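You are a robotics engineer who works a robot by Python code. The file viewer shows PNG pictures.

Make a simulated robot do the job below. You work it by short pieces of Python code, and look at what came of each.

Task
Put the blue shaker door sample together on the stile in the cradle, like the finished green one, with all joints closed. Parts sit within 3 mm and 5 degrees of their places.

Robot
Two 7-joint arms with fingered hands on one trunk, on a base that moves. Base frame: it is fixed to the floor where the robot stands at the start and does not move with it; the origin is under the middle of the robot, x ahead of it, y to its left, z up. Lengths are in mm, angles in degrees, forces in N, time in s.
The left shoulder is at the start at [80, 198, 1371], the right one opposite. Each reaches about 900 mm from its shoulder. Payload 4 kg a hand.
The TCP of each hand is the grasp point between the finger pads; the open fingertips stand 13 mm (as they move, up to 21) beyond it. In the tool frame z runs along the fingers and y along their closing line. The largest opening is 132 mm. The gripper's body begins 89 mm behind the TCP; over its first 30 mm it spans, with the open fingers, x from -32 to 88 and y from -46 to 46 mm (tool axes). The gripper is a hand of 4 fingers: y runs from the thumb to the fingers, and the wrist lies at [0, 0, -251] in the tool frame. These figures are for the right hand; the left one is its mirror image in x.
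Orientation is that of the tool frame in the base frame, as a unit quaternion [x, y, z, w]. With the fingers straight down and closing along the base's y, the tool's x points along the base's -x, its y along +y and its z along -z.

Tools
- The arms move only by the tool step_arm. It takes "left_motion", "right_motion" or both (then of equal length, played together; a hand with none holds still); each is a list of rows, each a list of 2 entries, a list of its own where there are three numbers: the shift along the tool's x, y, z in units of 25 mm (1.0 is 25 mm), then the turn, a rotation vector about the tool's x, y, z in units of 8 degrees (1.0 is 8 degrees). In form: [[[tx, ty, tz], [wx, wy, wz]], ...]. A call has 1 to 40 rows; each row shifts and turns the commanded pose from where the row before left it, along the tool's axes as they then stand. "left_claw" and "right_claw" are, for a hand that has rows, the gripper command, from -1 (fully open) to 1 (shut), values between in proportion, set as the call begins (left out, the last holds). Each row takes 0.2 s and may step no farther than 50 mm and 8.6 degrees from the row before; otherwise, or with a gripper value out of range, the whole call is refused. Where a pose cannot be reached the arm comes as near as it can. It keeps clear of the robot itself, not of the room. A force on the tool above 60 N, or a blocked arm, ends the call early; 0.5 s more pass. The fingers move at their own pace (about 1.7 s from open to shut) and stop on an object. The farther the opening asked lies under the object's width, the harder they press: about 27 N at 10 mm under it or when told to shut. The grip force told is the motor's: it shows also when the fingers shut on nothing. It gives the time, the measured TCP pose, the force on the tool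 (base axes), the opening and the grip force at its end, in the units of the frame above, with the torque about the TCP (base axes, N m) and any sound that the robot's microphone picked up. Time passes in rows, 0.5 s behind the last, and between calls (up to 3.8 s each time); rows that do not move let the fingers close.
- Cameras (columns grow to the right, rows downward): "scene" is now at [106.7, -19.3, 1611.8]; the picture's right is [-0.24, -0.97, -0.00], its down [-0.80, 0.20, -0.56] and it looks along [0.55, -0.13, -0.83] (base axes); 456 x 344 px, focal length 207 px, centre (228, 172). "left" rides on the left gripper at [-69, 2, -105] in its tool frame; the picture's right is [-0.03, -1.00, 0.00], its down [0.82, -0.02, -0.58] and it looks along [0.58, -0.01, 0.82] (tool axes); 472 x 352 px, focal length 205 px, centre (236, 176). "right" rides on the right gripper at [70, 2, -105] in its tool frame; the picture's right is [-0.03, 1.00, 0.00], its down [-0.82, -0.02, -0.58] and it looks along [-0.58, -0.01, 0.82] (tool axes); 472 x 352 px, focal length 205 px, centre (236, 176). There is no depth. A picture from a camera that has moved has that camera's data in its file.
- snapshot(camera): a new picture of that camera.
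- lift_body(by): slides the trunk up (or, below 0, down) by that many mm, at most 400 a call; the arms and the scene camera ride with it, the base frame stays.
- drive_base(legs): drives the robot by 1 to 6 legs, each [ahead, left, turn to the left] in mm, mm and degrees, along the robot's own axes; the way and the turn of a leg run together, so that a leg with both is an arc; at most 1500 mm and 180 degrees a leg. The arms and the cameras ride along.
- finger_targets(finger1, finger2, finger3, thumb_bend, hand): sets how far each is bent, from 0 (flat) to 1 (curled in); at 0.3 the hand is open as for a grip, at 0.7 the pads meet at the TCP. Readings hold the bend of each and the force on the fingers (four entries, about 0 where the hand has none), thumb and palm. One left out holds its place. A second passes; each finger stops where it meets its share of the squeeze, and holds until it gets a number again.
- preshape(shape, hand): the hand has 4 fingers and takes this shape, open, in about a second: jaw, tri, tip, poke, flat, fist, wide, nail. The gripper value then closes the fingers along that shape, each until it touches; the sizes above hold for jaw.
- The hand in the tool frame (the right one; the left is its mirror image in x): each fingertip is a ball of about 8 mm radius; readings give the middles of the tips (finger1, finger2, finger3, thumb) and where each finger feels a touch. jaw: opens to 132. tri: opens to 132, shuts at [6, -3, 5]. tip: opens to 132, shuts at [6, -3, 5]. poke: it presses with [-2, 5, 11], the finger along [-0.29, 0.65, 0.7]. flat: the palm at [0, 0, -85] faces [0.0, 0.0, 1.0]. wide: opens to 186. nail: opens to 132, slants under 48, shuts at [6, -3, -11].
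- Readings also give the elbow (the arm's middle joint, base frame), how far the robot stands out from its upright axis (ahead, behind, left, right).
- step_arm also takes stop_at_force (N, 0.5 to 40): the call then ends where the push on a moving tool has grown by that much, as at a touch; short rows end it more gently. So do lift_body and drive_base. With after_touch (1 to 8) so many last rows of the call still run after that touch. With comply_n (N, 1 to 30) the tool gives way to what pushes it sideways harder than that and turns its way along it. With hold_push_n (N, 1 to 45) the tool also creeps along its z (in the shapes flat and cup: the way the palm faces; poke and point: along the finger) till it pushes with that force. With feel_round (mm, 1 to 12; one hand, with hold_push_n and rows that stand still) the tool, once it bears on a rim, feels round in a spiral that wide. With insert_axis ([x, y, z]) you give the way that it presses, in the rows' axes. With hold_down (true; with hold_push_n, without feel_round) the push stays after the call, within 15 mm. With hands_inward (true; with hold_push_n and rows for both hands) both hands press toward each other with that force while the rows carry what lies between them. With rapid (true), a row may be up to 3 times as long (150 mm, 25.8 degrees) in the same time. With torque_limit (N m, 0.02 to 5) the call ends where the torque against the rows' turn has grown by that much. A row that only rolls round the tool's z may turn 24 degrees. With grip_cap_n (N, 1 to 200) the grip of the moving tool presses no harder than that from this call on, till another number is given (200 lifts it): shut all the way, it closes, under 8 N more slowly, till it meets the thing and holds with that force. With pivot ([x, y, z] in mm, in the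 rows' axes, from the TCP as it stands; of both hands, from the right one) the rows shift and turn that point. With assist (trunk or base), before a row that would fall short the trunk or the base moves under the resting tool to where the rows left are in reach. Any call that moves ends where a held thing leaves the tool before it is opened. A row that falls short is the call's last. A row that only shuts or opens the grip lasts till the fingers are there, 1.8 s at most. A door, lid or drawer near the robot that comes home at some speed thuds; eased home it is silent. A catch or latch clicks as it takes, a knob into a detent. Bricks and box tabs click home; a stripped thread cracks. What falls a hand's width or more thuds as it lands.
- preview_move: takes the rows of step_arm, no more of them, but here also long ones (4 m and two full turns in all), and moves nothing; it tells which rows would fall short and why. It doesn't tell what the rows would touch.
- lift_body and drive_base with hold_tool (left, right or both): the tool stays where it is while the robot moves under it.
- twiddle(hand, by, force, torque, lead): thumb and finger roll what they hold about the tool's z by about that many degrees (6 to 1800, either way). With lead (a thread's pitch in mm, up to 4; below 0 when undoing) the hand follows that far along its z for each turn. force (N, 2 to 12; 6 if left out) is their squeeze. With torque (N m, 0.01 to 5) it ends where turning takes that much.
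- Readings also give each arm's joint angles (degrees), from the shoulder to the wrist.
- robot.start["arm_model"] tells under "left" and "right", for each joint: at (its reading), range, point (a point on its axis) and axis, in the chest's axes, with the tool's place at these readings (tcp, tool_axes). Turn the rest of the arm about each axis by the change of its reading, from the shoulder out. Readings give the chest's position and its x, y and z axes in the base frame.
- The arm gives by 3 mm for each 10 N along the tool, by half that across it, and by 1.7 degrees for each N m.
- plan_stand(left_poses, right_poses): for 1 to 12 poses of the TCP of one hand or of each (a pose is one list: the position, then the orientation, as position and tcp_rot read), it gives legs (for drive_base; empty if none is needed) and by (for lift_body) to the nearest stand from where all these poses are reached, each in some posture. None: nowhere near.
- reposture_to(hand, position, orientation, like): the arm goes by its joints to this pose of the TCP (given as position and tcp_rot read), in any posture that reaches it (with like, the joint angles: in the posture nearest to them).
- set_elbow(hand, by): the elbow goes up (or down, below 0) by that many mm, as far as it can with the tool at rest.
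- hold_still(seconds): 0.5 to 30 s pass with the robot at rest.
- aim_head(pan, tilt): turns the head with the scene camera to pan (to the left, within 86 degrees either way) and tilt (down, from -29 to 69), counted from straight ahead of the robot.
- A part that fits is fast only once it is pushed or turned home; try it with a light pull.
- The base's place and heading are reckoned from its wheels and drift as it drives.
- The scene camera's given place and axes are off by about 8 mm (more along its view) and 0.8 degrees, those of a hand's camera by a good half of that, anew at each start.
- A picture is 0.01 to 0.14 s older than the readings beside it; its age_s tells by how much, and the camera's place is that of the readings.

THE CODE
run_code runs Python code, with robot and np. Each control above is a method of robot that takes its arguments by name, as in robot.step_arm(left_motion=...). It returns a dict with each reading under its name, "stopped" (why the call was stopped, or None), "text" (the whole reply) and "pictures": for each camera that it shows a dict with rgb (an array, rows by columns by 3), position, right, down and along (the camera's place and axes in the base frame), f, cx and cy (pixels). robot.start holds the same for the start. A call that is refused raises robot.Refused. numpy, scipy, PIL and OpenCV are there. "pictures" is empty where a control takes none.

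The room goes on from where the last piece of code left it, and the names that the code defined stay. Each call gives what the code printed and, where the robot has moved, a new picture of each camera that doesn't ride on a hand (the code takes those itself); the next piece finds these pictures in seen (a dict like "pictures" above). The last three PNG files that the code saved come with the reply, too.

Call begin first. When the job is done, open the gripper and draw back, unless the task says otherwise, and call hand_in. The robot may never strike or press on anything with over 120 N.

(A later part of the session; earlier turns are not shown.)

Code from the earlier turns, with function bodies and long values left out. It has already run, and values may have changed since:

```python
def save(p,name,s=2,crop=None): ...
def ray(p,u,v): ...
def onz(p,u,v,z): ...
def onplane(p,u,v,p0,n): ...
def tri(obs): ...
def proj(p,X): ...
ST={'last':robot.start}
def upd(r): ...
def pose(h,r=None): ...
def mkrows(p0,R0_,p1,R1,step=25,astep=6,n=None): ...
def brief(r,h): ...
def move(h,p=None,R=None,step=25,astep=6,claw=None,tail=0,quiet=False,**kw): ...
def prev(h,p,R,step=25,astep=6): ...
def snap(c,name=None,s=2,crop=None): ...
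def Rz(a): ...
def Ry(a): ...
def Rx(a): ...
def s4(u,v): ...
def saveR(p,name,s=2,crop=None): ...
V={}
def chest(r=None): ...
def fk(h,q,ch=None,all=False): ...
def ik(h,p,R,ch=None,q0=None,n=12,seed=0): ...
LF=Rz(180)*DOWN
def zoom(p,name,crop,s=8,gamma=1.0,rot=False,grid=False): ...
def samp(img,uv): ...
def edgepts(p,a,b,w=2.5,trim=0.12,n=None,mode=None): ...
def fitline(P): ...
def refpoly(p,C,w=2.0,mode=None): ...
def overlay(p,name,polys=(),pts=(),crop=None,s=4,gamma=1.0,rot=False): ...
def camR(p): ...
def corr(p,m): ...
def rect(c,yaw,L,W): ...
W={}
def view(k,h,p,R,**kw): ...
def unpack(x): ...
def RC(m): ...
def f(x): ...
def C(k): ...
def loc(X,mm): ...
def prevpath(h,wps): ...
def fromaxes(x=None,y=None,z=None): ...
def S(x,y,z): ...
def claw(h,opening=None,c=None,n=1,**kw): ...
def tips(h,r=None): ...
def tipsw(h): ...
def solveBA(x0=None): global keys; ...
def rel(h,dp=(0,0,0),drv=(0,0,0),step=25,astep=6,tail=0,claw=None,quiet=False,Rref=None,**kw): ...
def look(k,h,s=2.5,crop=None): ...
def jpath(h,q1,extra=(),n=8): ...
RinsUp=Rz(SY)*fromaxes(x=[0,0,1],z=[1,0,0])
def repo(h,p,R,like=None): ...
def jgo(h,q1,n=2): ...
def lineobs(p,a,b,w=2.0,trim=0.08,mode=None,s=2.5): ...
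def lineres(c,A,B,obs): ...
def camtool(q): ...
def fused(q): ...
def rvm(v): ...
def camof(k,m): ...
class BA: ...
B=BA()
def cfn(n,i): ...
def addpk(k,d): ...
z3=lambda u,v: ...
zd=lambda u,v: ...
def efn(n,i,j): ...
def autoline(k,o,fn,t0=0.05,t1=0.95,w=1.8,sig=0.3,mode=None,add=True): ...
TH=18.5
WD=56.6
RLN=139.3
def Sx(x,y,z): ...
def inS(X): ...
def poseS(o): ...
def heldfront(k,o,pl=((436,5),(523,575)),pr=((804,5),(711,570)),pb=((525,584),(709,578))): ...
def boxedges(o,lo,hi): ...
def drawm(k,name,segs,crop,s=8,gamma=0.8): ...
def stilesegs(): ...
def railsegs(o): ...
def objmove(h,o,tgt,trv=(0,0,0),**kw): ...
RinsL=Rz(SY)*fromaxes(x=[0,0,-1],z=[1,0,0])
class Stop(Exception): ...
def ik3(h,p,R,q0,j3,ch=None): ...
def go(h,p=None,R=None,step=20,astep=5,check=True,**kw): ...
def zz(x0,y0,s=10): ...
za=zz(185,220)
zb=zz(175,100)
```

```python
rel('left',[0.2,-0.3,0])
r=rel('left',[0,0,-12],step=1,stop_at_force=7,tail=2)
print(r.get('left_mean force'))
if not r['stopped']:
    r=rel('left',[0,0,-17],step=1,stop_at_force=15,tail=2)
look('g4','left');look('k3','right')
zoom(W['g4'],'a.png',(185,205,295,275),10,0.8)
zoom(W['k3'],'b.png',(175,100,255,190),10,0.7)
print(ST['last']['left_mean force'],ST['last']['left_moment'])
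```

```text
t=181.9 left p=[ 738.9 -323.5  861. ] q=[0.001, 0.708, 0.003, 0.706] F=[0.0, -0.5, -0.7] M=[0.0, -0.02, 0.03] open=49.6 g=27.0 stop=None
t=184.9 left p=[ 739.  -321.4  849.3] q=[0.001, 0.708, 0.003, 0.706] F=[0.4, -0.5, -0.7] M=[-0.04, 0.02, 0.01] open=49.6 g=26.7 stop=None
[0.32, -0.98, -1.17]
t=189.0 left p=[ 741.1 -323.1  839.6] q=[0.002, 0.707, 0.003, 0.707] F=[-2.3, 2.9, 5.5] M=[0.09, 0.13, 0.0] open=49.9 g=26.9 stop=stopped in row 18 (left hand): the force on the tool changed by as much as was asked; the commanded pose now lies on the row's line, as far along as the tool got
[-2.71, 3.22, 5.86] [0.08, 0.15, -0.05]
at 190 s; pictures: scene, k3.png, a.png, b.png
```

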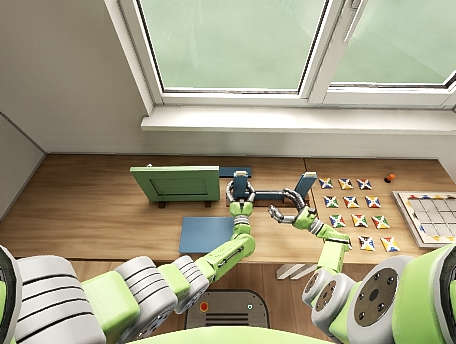

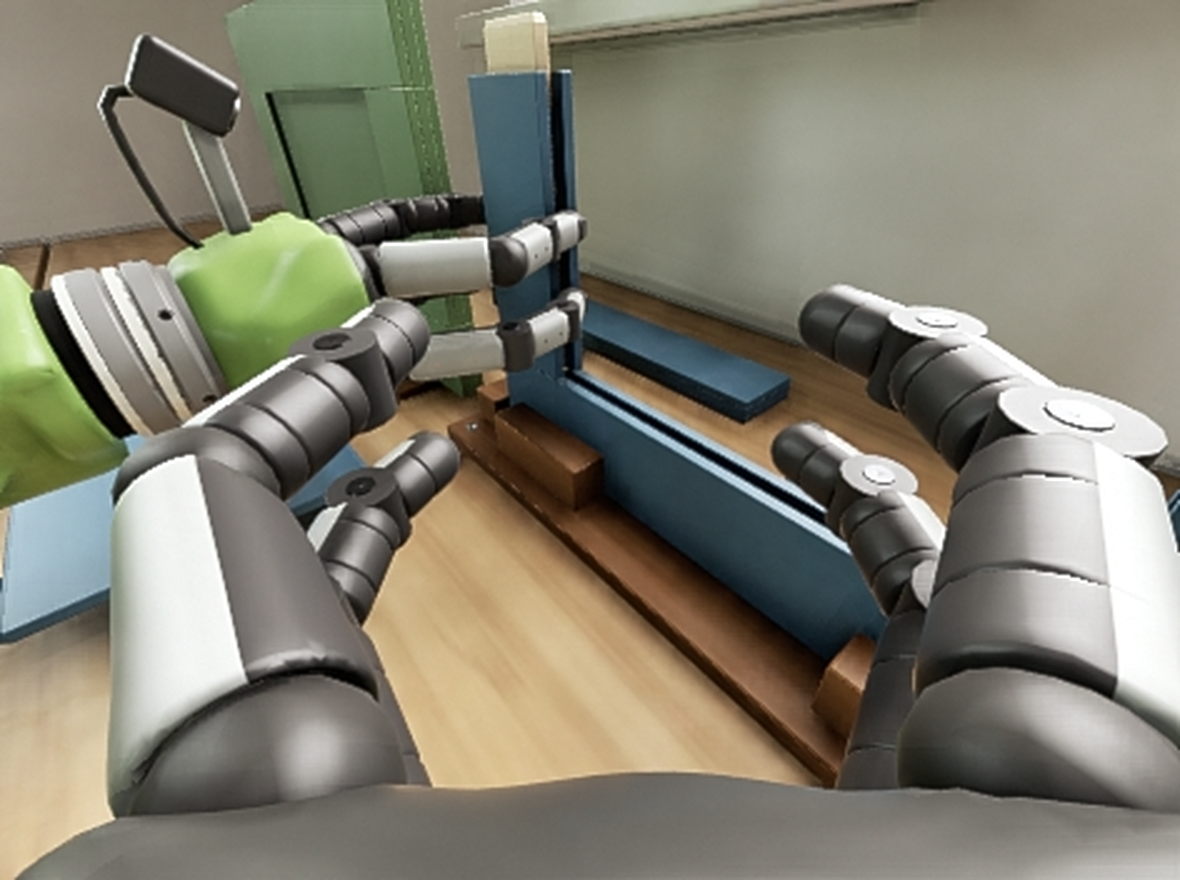

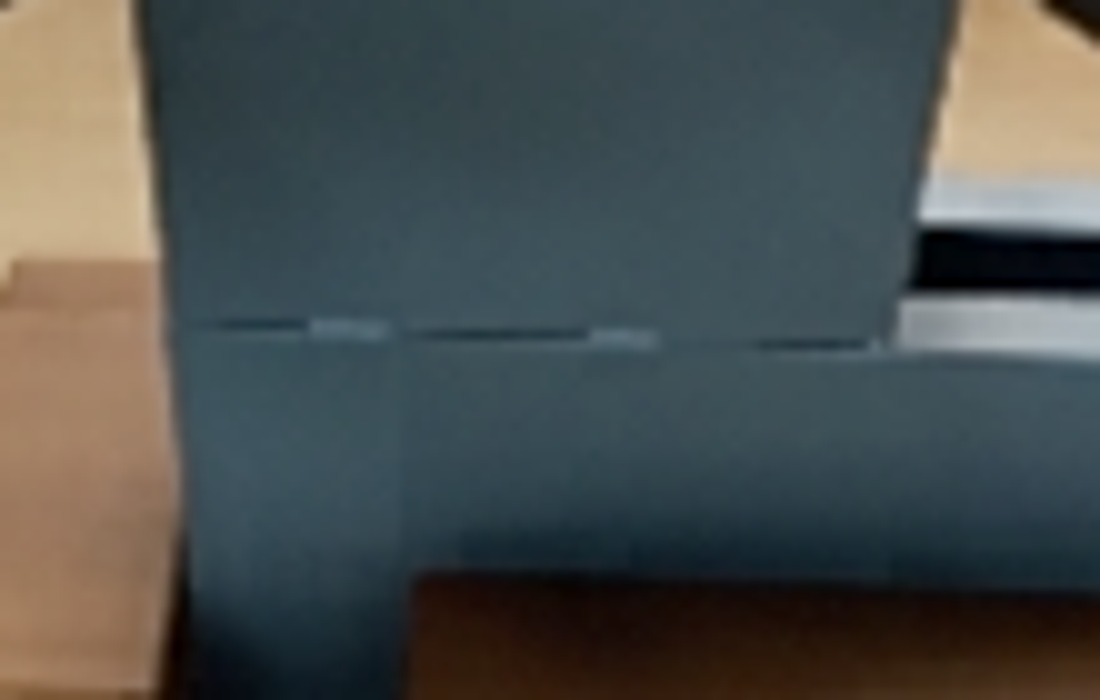

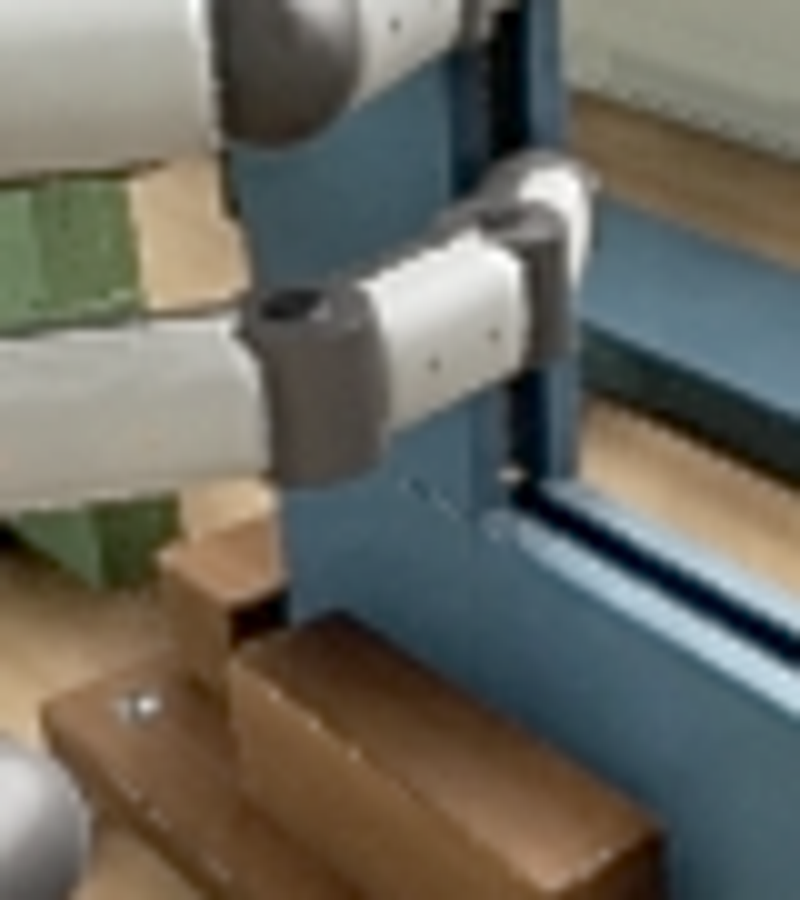

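```python
rel('left',[-0.5,0.5,1.5],step=2)
r=claw('left',78,n=2);brief(r,'left')
rel('left',[-60,0,8],step=12)
go('left',[640,-300,880],RinsL)
look('g5','left');look('k4','right')
go('right',[630,-560,880],Rz(25)*RinsUp)
RpL=Rz(-90.2)*LF
print(prevpath('left',[([620,-220,880],RinsL,4),([590,-130,880],Ry(-45)*RpL,10),([560,-125,850],RpL,6),([560,-125,740],RpL,4)]))
print(prevpath('left',[([620,-250,880],Ry(-90)*RpL,10),([590,-130,880],Ry(-45)*RpL,10),([560,-125,850],RpL,6),([560,-125,740],RpL,4)]))
```

```text
t=190.5 left p=[ 740.8 -323.   839.7] q=[0.003, 0.708, 0.004, 0.707] F=[-1.5, 0.3, 1.6] M=[0.08, 0.13, -0.01] open=49.9 g=27.1 stop=None
t=192.9 left p=[ 740.8 -322.9  838.9] q=[0.002, 0.708, 0.004, 0.706] F=[-0.7, 0.2, -0.1] M=[-0.01, 0.03, 0.01] open=78.2 g=0.0 stop=None
t=194.6 left p=[ 680.4 -323.1  847.4] q=[0.0, 0.707, 0.001, 0.708] F=[0.3, 0.5, -0.1] M=[-0.01, 0.0, 0.0] open=78.2 g=0.1 stop=None
t=195.9 left p=[ 638.5 -299.3  878.9] q=[0.005, 0.707, -0.004, 0.707] F=[-0.2, 0.7, -0.4] M=[0.01, -0.04, -0.02] open=78.2 g=0.0 stop=None
   j [-58.7, -4.3, -5.6, 77.9, 57.2, 71.1, 5.6] elbow [250.3, -60.0, 1026.1]
t=198.5 right p=[ 630.4 -560.1  880. ] q=[0.692, 0.15, 0.69, -0.146] F=[0.2, 0.1, -0.4] M=[0.0, 0.02, -0.01] open=83.5 g=0.1 stop=None
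   j [52.8, -12.5, 6.4, 73.4, -113.1, 93.4, 128.6] elbow [240.3, -450.1, 1033.4]
[4, 14, 20, 24]
every row is in reach
left fingertips at the last pose, as now bent (base frame): [[513.0, -108.0, 735.0], [513.0, -144.0, 735.0], [607.0, -144.0, 735.0], [607.0, -107.0, 734.0]]
[10, 20, 26, 30]
every row is in reach
left fingertips at the last pose, as now bent (base frame): [[513.0, -108.0, 735.0], [513.0, -144.0, 735.0], [607.0, -144.0, 735.0], [607.0, -107.0, 734.0]]
at 198 s; pictures: scene, g5.png, k4.png
```

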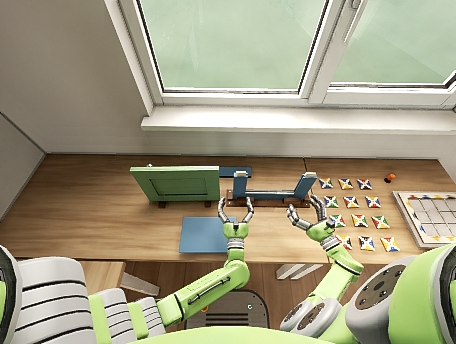

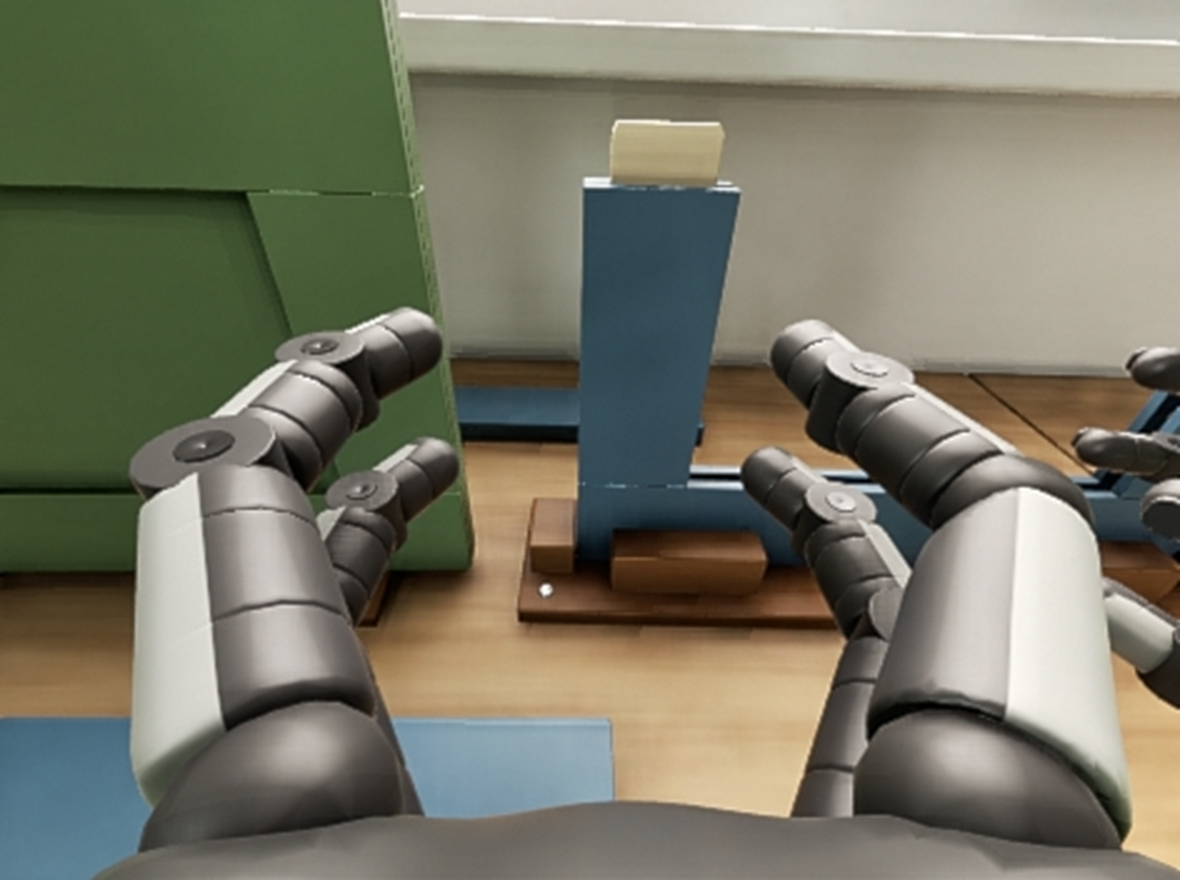

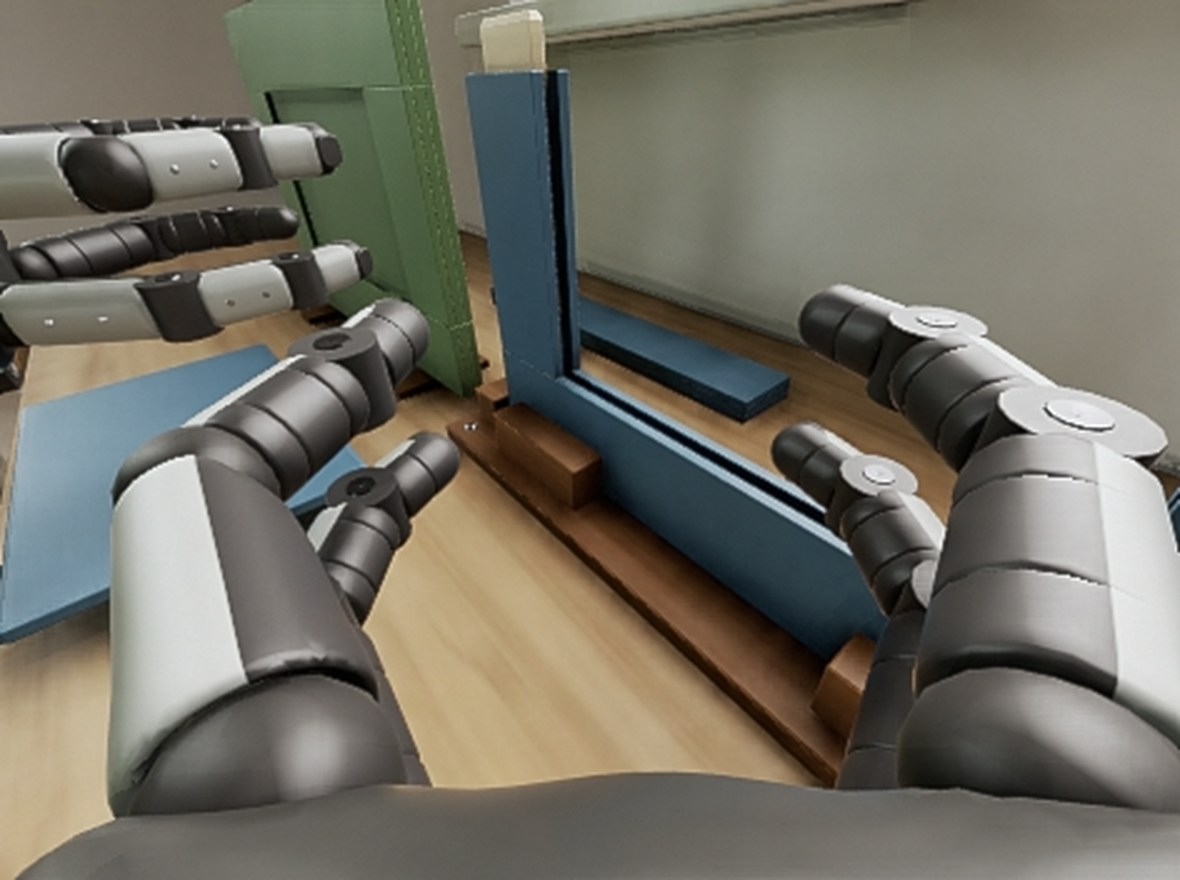

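```python
go('left',[620,-250,880],Ry(-90)*RpL,astep=6)
go('left',[590,-130,880],Ry(-45)*RpL)
go('left',[560,-125,850],RpL)
upd(robot.preshape(shape='wide',hand='left'))
for c in (-0.9,-0.8,-0.7,-0.6,-0.5,-1):
    r=claw('left',c=c);print(c,r['left_opening'],tips('left').tolist(),r['left_bend'])
look('m1','left');
```

```text
t=202.7 left p=[ 621.  -249.3  880.8] q=[0.501, -0.5, 0.5, -0.499] F=[0.4, -0.4, -0.3] M=[0.02, -0.02, -0.06] open=78.2 g=0.1 stop=None
   j [-56.8, -12.0, -5.9, 85.5, 56.9, 70.1, 97.0] elbow [221.7, -22.5, 1031.2]
t=205.0 left p=[ 589.2 -132.7  878.7] q=[-0.652, 0.654, -0.27, 0.272] F=[-0.4, 0.4, -0.1] M=[0.0, -0.01, 0.06] open=78.2 g=0.1 stop=None
   j [-21.4, -37.1, 13.8, 118.8, 144.2, 63.1, 9.5] elbow [125.9, -18.4, 1064.2]
t=207.3 left p=[ 560.2 -123.4  850.7] q=[-0.705, 0.709, 0.0, -0.002] F=[0.3, -1.1, 0.7] M=[0.01, 0.03, -0.01] open=78.2 g=0.1 stop=None
   j [-9.7, -21.1, 33.5, 94.3, 129.2, 135.7, -41.5] elbow [256.1, -71.3, 1050.2]
-0.9 177.1 [[-18.0, 95.7, -8.7], [17.8, 96.1, -7.3], [17.4, -95.8, -9.1], [-18.6, -96.2, -11.0]] [0.08, 0.08, 0.09, 0.0]
-0.8 168.4 [[-17.9, 92.3, -6.3], [18.0, 92.1, -6.1], [17.9, -91.1, -5.6], [-19.0, -90.6, -5.6]] [0.13, 0.13, 0.14, 0.03]
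-0.7 155.4 [[-18.2, 85.8, -2.5], [17.9, 85.2, -2.2], [17.8, -84.7, -1.9], [-18.6, -86.2, -1.9]] [0.19, 0.19, 0.2, 0.12]
-0.6 144.0 [[-17.9, 80.7, 1.5], [18.7, 82.2, 1.0], [17.8, -81.4, 0.9], [-19.0, -81.7, 1.0]] [0.23, 0.23, 0.23, 0.2]
-0.5 135.7 [[-17.9, 77.7, 3.1], [17.8, 78.3, 2.7], [18.0, -77.2, 2.9], [-18.3, -78.2, 2.2]] [0.27, 0.27, 0.28, 0.31]
-1 185.9 [[-18.4, 102.0, -12.2], [17.7, 102.5, -12.0], [18.2, -102.3, -11.4], [-18.2, -100.8, -13.4]] [0.03, 0.02, 0.02, 0.0]
at 215 s; pictures: scene, m1.png
```

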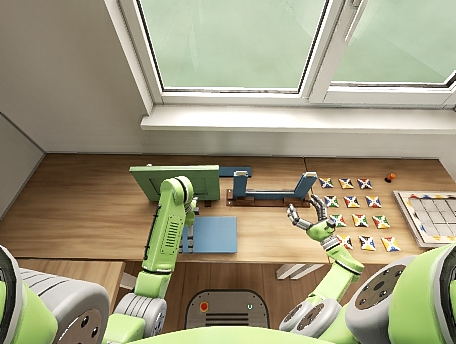

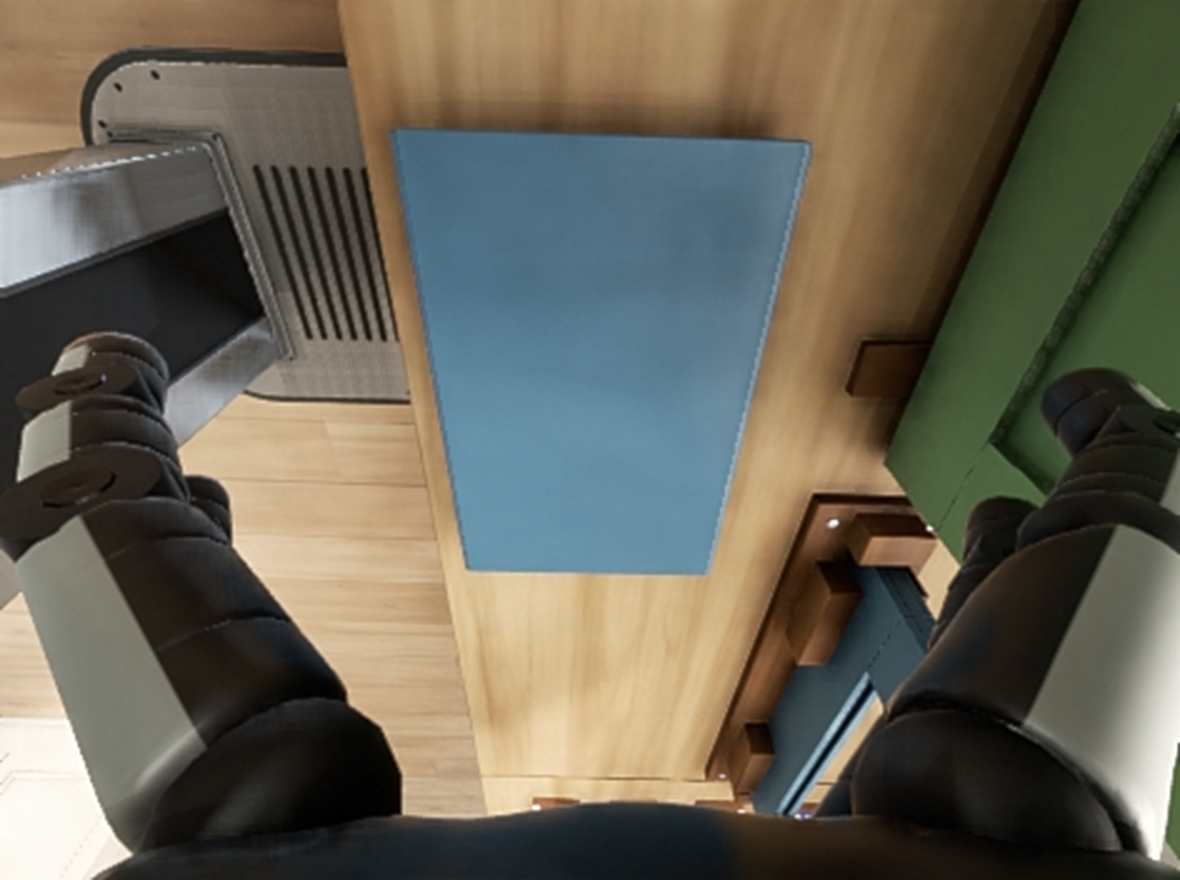

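```python
c=refpoly(W['m1'],np.array([(467,570),(392,130),(812,143),(708,574)])/2.5,mode=[-0.7,0,0.7])
for i in range(4):B.pt('m1','panel',cfn('panel',i),c[i],sc=1,sig=0.35)
addpk('m1',{'base':{1:(814,500)}})
B.solve(free=['panel','d_panel','v_m1','v_e1','v_e2'],views=['m1','e1','e2','c1','c6','c7','c8','d1'],show=['panel','d_panel','v_m1'])
x=B.P['panel']
def dims():return B.P['d_panel']
drawm('c1','a.png',boxedges('panel',[-dims()[1]/2,-dims()[0]/2,-6],[dims()[1]/2,dims()[0]/2,0]),(340,20,440,110),10)
drawm('e2','b.png',boxedges('panel',[-dims()[1]/2,-dims()[0]/2,-6],[dims()[1]/2,dims()[0]/2,0]),(200,225,270,275),12)
zoom(W['k4'],'c.png',(0,200,70,270),12,0.8)
```

```text
cost 60.0 174 24
panel [559.89, -188.4, 740.68, -0.16] [0.26, 0.27, 0.33, 0.08]
d_panel [239.16, 153.29] [0.45, 0.41]
v_m1 [-0.06, -0.32, 0.1, 0.02, 0.01, 0.03] [0.37, 0.39, 0.47, 0.06, 0.06, 0.06]
  outlier m1 base [814.0, 500.0] [1.9 2.1]
at 215 s; pictures: a.png, b.png, c.png
```

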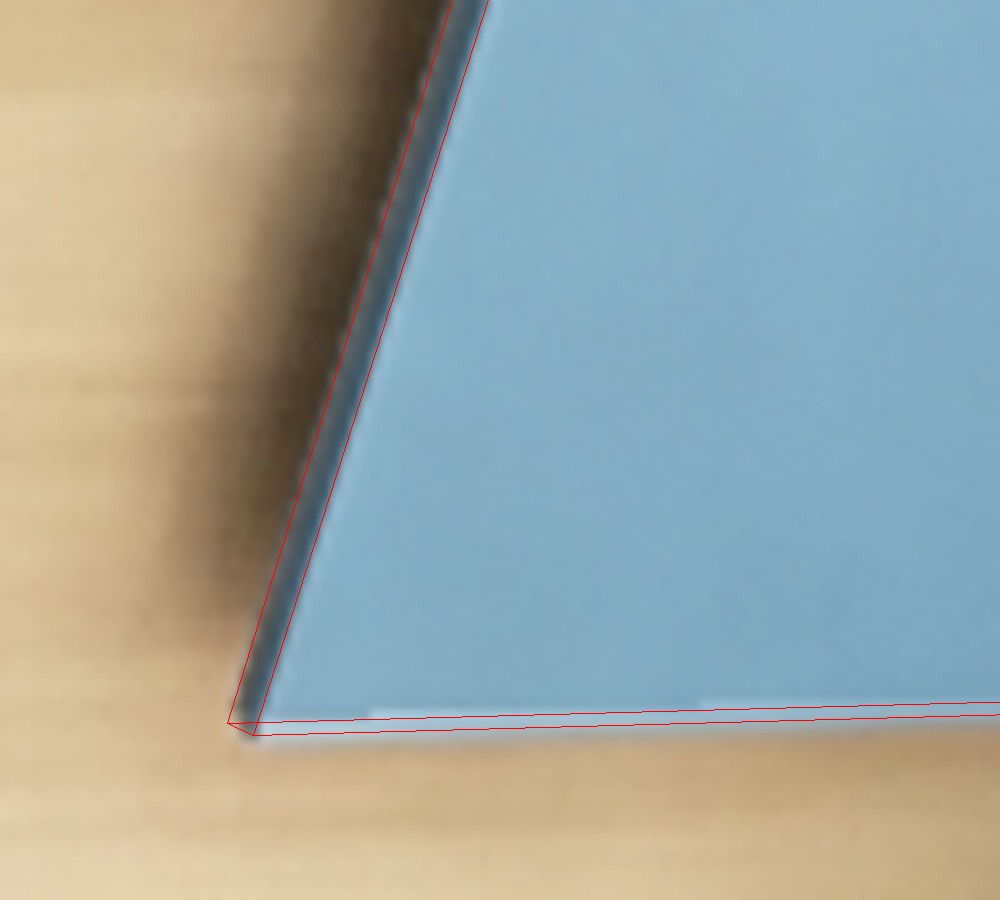

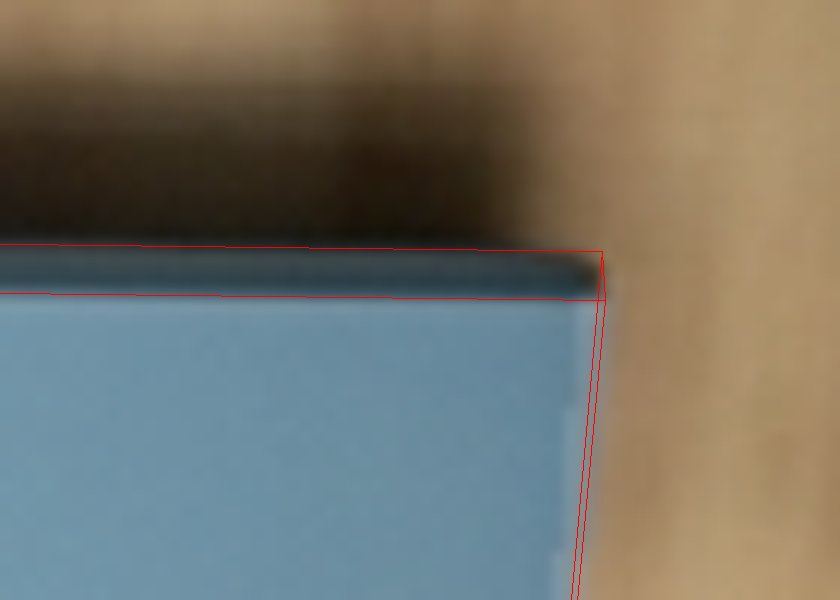

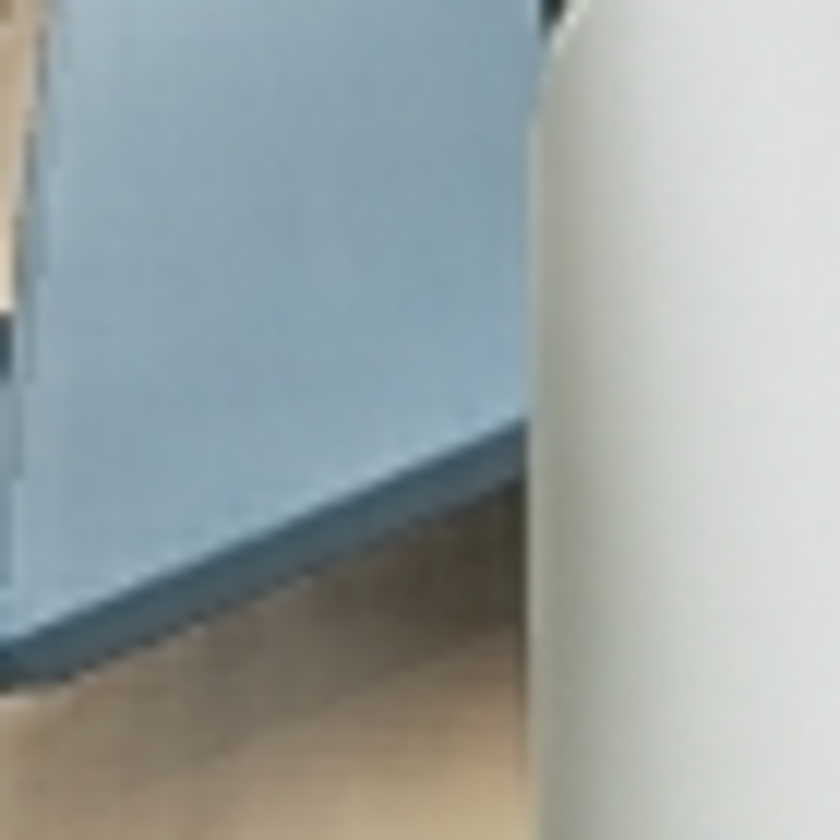

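```python
x=B.P['panel'];RpL=Rz(x[3]-90)*LF;g=B.X('panel',[0,62,0])
claw('left',c=-0.88)
go('left',[g[0],g[1],765],RpL,step=15,tail=1)
ps=[pose('left')[0]-[g[0],g[1],765]]
for z in (755,748):
    d=z-(765 if z==755 else 755);rel('left',[0,0,d],step=5,tail=1);ps.append(pose('left')[0]-[g[0],g[1],z])
e=np.mean(ps,0);print('mean err',e,pose('left')[1].as_quat())
r=rel('left',np.array([0,0,736.5-748])-e,step=2,stop_at_force=3,tail=2)
print(tipsw('left'))
look('m2','left');
```

```text
t=217.5 left p=[ 560.1 -125.1  765.8] q=[0.708, -0.706, -0.002, -0.001] F=[0.0, 0.6, -0.4] M=[-0.03, -0.01, 0.01] open=174.7 g=0.1 stop=None
   j [-10.3, -15.2, 20.5, 87.8, 142.3, 113.9, -27.1] elbow [258.2, -71.1, 1038.5]
t=218.3 left p=[ 560.9 -124.5  755.5] q=[0.708, -0.706, -0.002, -0.001] F=[0.4, 0.1, -0.3] M=[0.02, 0.01, -0.02] open=174.7 g=0.1 stop=None
t=219.1 left p=[ 560.1 -125.6  747.9] q=[0.708, -0.706, -0.002, -0.001] F=[0.0, 0.3, -0.2] M=[-0.03, 0.01, -0.02] open=174.7 g=0.0 stop=None
mean err [0.3 1.3 0.4] [ 0.7 -0.7 -0.  -0. ]
t=220.9 left p=[ 560.8 -126.8  736.7] q=[0.708, -0.706, -0.002, -0.001] F=[-0.2, -1.0, 0.1] M=[-0.01, -0.01, 0.0] open=174.7 g=0.0 stop=None
[[ 464.9 -109.5  746.4]
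 [ 465.3 -145.2  745. ]
 [ 655.  -145.3  744.9]
 [ 656.2 -108.6  746.2]]
at 221 s; pictures: scene, m2.png
```

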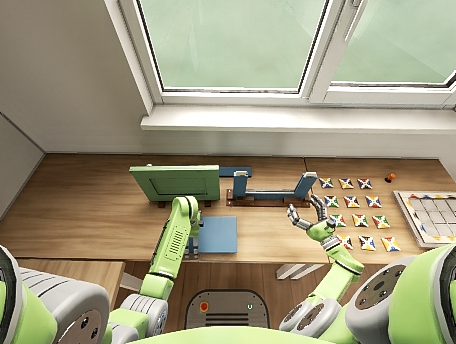

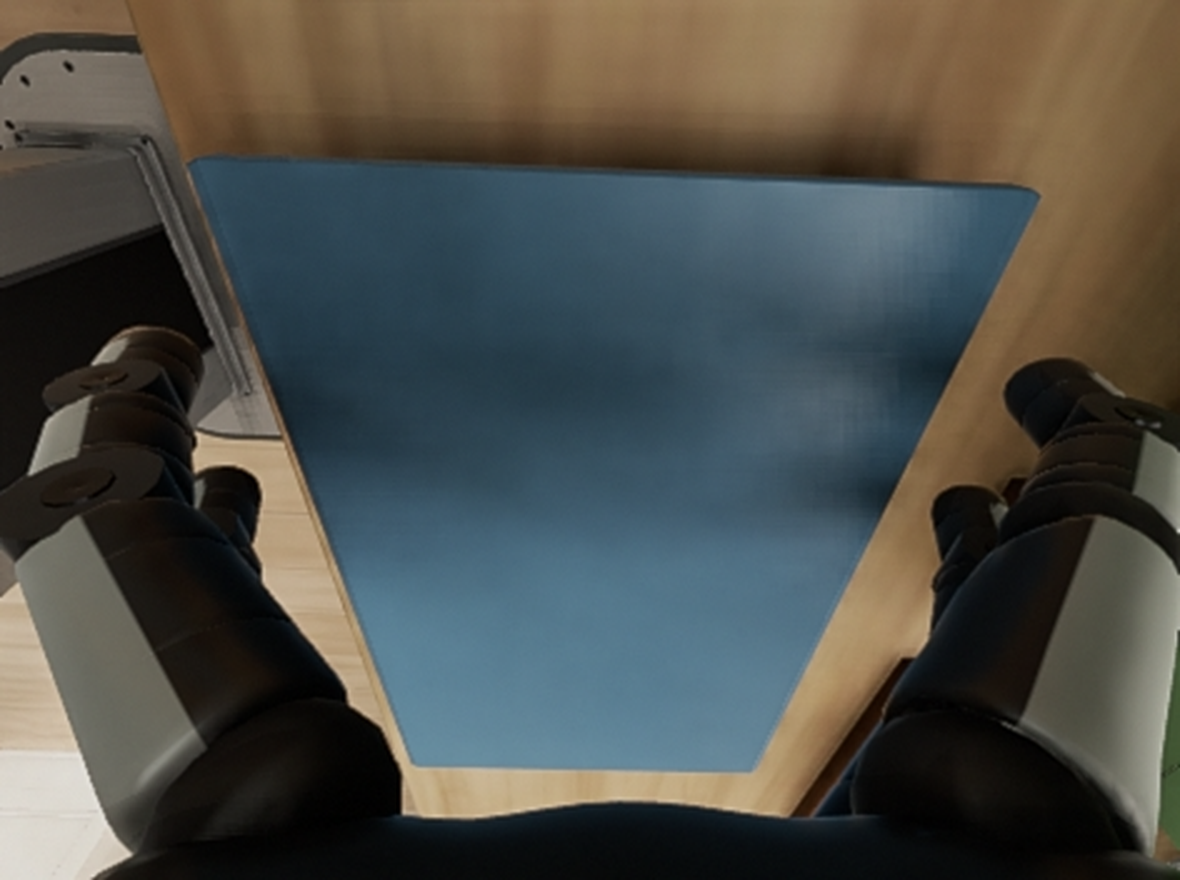

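```python
rel('left',[0,0,-1.5])
r=claw('left',c=0.0,n=4,grip_cap_n=15);brief(r,'left');print(r['left_finger forces'],tips('left').tolist(),r.get('left_touch'))
r=rel('left',[0,0,12],step=3,tail=3);print(r['left_finger forces'],tips('left').tolist(),r.get('left_touch'),r.get('left_mean force'))
look('m3','left');
```

```text
t=222.1 left p=[ 559.3 -126.2  734.8] q=[0.708, -0.706, -0.002, -0.001] F=[0.1, 0.0, 0.0] M=[-0.04, 0.0, 0.0] open=174.7 g=0.0 stop=None
t=223.6 left p=[ 559.6 -126.5  735.8] q=[0.708, -0.706, -0.002, 0.001] F=[-1.3, -0.1, 3.9] M=[-0.01, 0.08, -0.02] open=153.2 g=15.1 stop=None
[13.5, 13.4, 13.6, 0.0, 12.9, 0.0] [[-18.3, 82.6, -1.0], [17.4, 83.1, -0.8], [17.8, -83.3, -0.8], [-18.0, -82.7, 0.1]] [[-18.3, 78.3, -3.2], [17.6, 77.5, -3.2], [18.2, -77.0, -3.4], [-17.9, -76.8, -3.6]]
t=225.1 left p=[ 560.1 -125.6  746.9] q=[0.708, -0.707, -0.002, -0.002] F=[0.6, -0.2, -1.5] M=[0.08, 0.02, 0.0] open=153.1 g=14.6 stop=None
[13.2, 12.6, 12.7, 0.0, 13.0, 0.0] [[-18.3, 82.6, -1.0], [17.4, 83.1, -0.8], [17.8, -83.3, -0.8], [-18.0, -82.7, 0.1]] [[-17.4, 78.6, -3.3], [18.4, 78.9, -0.9], [18.9, -76.8, -0.9], [-18.8, -76.9, -3.9]] [-0.11, -0.09, -1.48]
at 226 s; pictures: scene, m3.png
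```

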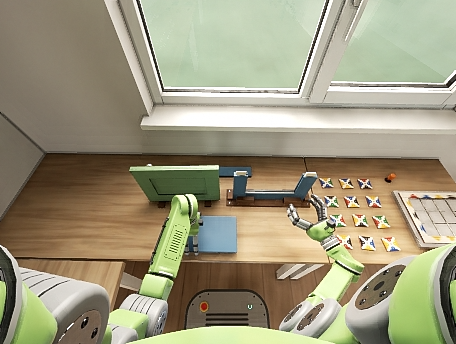

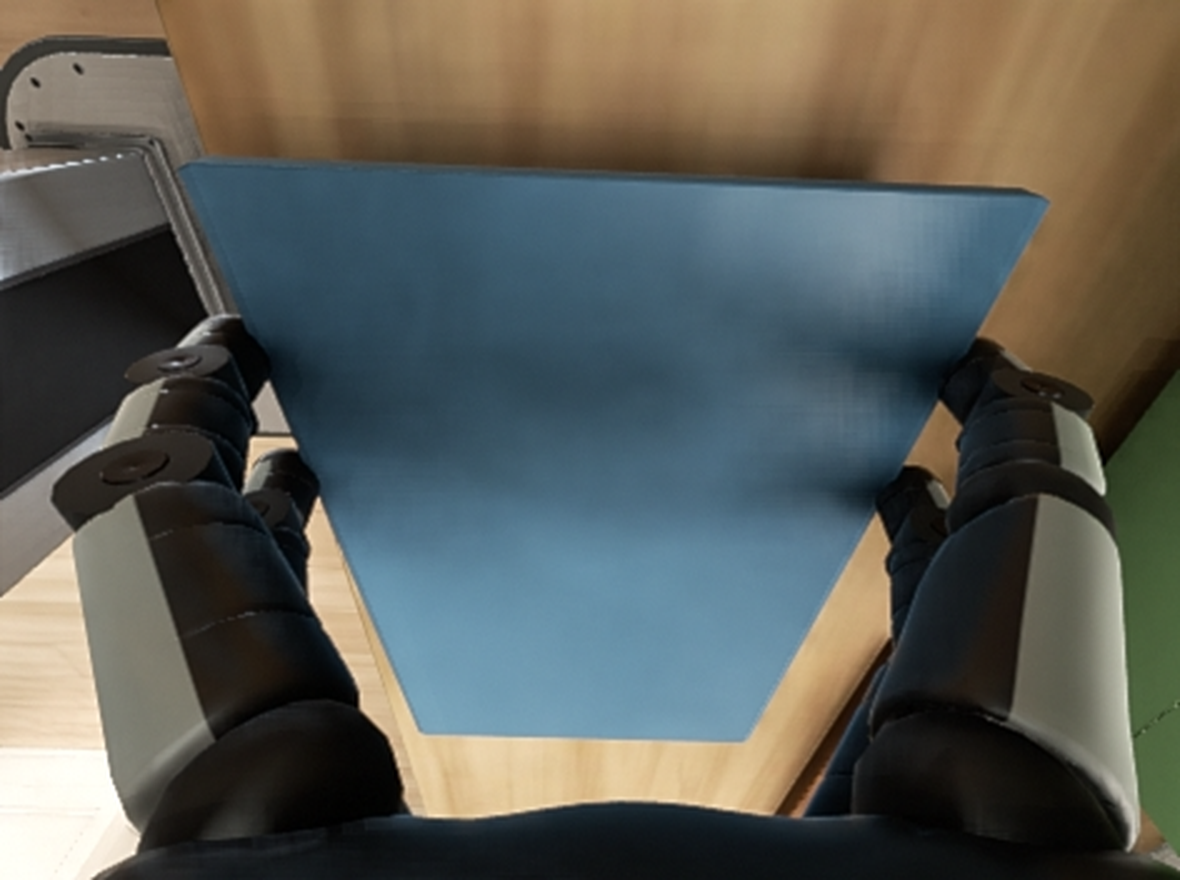

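```python
r=rel('left',[0,0,15],step=3,tail=3);print(r['left_finger forces'],tips('left').tolist(),r.get('left_touch'),r.get('left_mean force'))
look('m4','left',1.6);
r=upd(robot.hold_still(seconds=3));print(r.get('left_touch'),r.get('left_mean force'),r['left_moment'])
look('m5','left',1.6);
for k in('m2','m3','m4','m5'):
    y={'m2':768,'m3':738}.get(k,735)
    print(k,(lineobs(W[k],(440,y),(730,y+4),w=6)*2.5).round(1).tolist())
```

```text
t=227.0 left p=[ 558.3 -125.9  757.4] q=[0.708, -0.706, -0.001, -0.001] F=[-0.7, -0.1, -0.2] M=[0.01, 0.0, -0.02] open=102.2 g=0.0 stop=stopped in row 5 (left hand): the held thing left the tool; the commanded pose is now the measured one
[0.0, 0.1, 0.0, 0.0, 0.1, 0.1] [[-18.8, 54.5, 6.1], [18.1, 55.0, 5.9], [17.4, -54.3, 6.7], [-17.7, -69.3, 6.1]] None None
None [0.11, 0.03, 0.0] [0.01, 0.02, 0.0]
m2 [[440.0, 767.1], [730.0, 773.0]]
m3 [[440.1, 735.0], [730.0, 742.3]]
code17:26: RuntimeWarning: invalid value encountered in scalar divide
  c=(w@P)/w.sum();u,s,vt=np.linalg.svd((P-c)*np.sqrt(w)[:,None]);n=vt[1];r=(P-c)@n;w=1/(1+(r/0.3)**2)
Traceback (most recent call last):
  File "code64", line 8, in <module>
    print(k,(lineobs(W[k],(440,y),(730,y+4),w=6)*2.5).round(1).tolist())
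             ~~~~~~~^^^^^^^^^^^^^^^^^^^^^^^^^^^^
  File "code35", line 5, in lineobs
    l=fitline(edgepts(p,a,b,w if it==0 else 1.25,trim=trim,mode=mode))
  File "code17", line 26, in fitline
    c=(w@P)/w.sum();u,s,vt=np.linalg.svd((P-c)*np.sqrt(w)[:,None]);n=vt[1];r=(P-c)@n;w=1/(1+(r/0.3)**2)
                                                                     ~~^^^
IndexError: index 1 is out of bounds for axis 0 with size 0
at 231 s; pictures: scene, m4.png, m5.png
```

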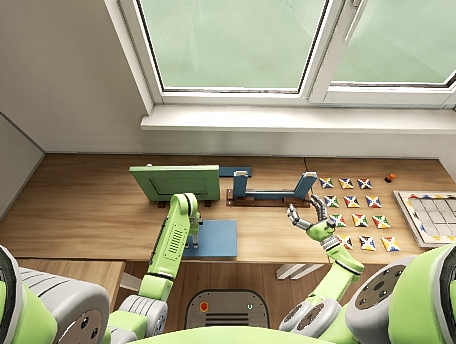

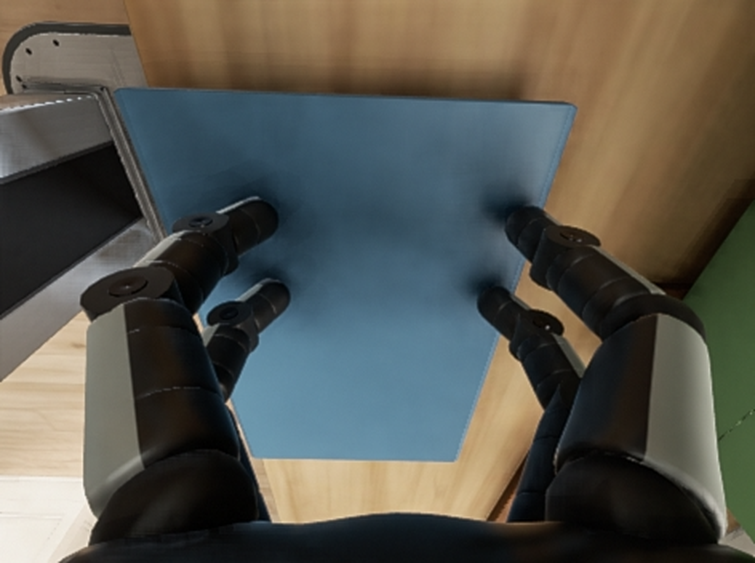

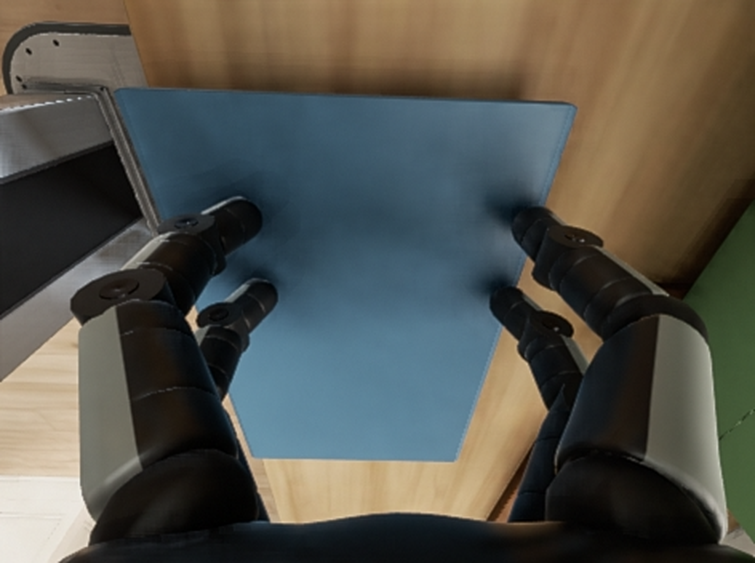

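```python
print(ST['last']['text'][:200])
rel('left',[0,0,90],step=15)
upd(robot.preshape(shape='wide',hand='left'))
look('m6','left')
go('left',[520,-180,850],Ry(-30)*Rz(-45)*LF)
look('m7','left');
```

```text
t: 231.3
left_position: [558.4, -125.9, 757.4]
left_tcp_rot: [0.708, -0.706, -0.002, -0.001]
left_force: [0.7, -0.1, 0.4]
left_mean force: [-0.38, -0.02, -0.04]
left_moment: [-0.01, -0.01, -0.01]
left
t=232.9 left p=[ 558.6 -128.1  849.1] q=[0.708, -0.706, -0.001, -0.002] F=[0.2, -0.5, 1.0] M=[0.01, 0.0, 0.0] open=92.5 g=0.1 stop=None
t=237.3 left p=[ 519.8 -178.9  850.4] q=[0.892, -0.37, 0.241, -0.097] F=[-0.6, 0.2, -0.8] M=[-0.01, 0.0, 0.04] open=184.4 g=0.0 stop=None
   j [-37.0, -35.5, 13.4, 121.0, 135.9, 88.7, 57.0] elbow [147.1, 7.3, 1056.1]
at 238 s; pictures: scene, m6.png, m7.png
```

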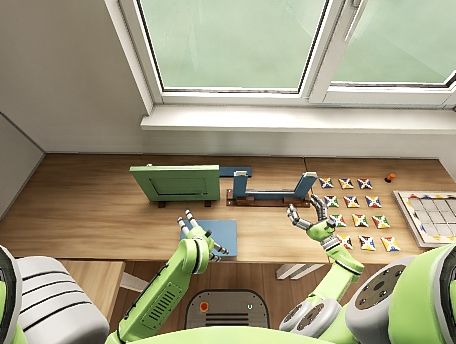

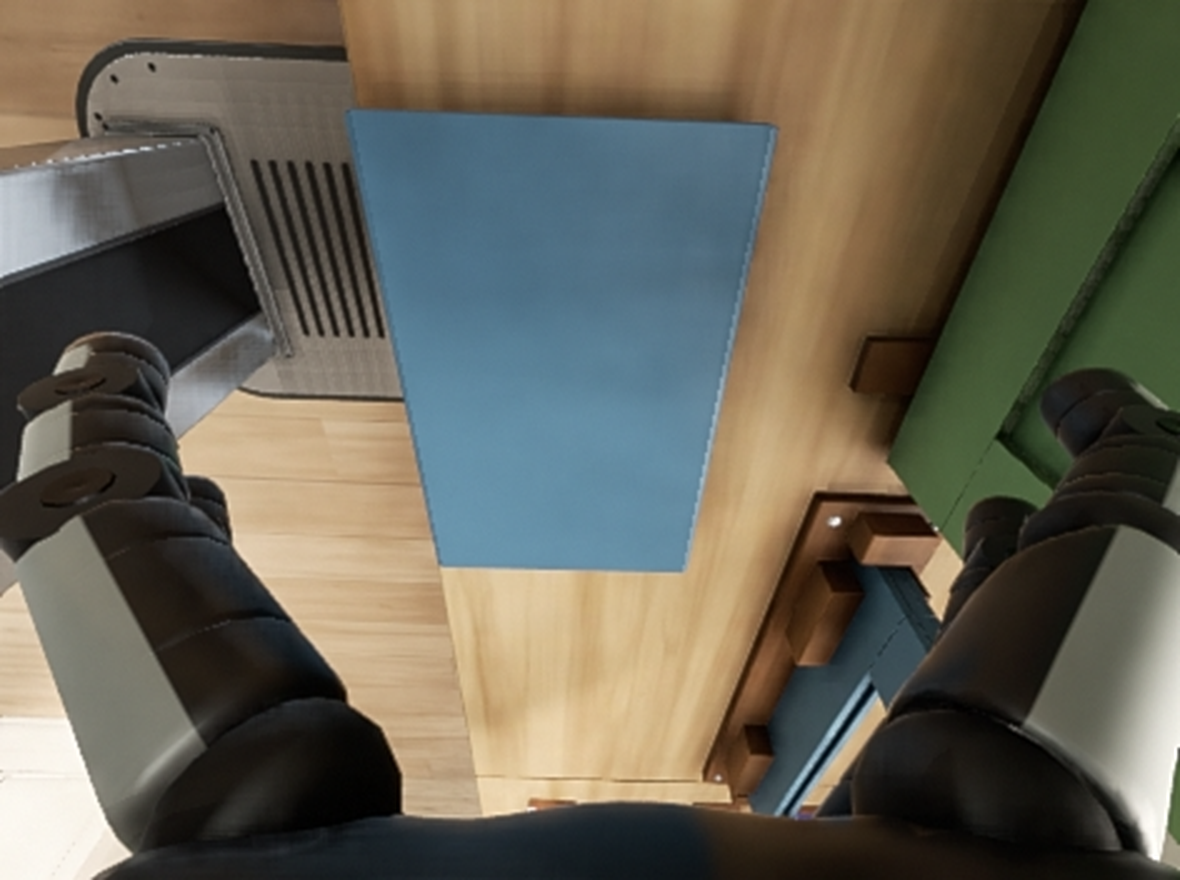

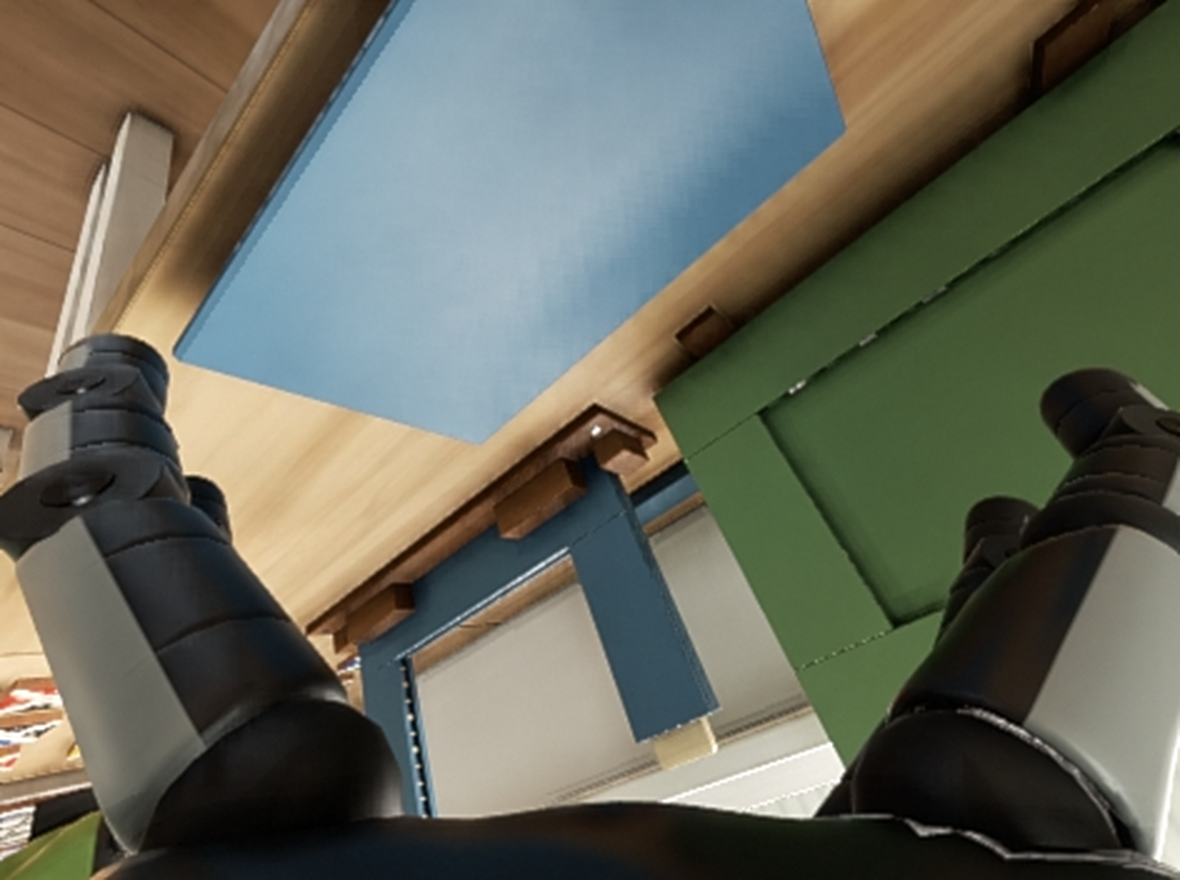

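```python
B.par('panel2',B.P['panel']+[-15,0,0,0])
c=refpoly(W['m6'],np.array([(440,566),(347,110),(777,126),(686,572)])/2.5,w=1.5,mode=[-0.7,0,0.7])
for i in range(4):B.pt('m6','panel2',cfn('panel',i),c[i],sc=1,sig=0.35)
for i,uv in {0:(174,356),3:(482,444),2:(846,130)}.items():B.pt('m7','panel2',cfn('panel',i),uv)
B.solve(free=['panel2','v_m6','v_m7'],views=['m6','m7'],show=['panel2'])
print('table edge',[onz(B.cam('m6'),u/2.5,v/2.5,711) for u,v in[(340,10),(445,600),(480,790)]],[onz(B.cam('m7'),u/2.5,v/2.5,711) for u,v in[(110,330),(310,10)]])
W['l2']=V['l2'][0];W['l2']['hand']='left';W['l2']['pose']=V['l2'][1]
print('battens (old stand)',[onz(B.cam('l2'),u/2.5,v/2.5,711) for u,v in[(320,268),(362,269),(22,258),(66,260)]],'panel corner',onz(B.cam('l2'),473/2.5,314/2.5,738))
upd(robot.preshape(shape='jaw',hand='left'));claw('left',28,grip_cap_n=200)
look('m8','left');
```

```text
cost 5.4 30 16
panel2 [544.67, -186.49, 740.68, 0.03] [0.48, 0.49, 0.52, 0.09]
table edge [array([462. , -38.4, 711. ]), array([ 455.1, -378. ,  711. ]), array([ 449.4, -717.4,  711. ])] [array([ 453.7, -331. ,  711. ]), array([ 458.6, -181.2,  711. ])]
battens (old stand) [array([ 501. , -133.6,  711. ]), array([ 500.7, -116.5,  711. ]), array([ 500.2, -252. ,  711. ]), array([ 500.8, -235.1,  711. ])] panel corner [479.1 -65.5 738. ]
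at 242 s; pictures: scene, m8.png
```

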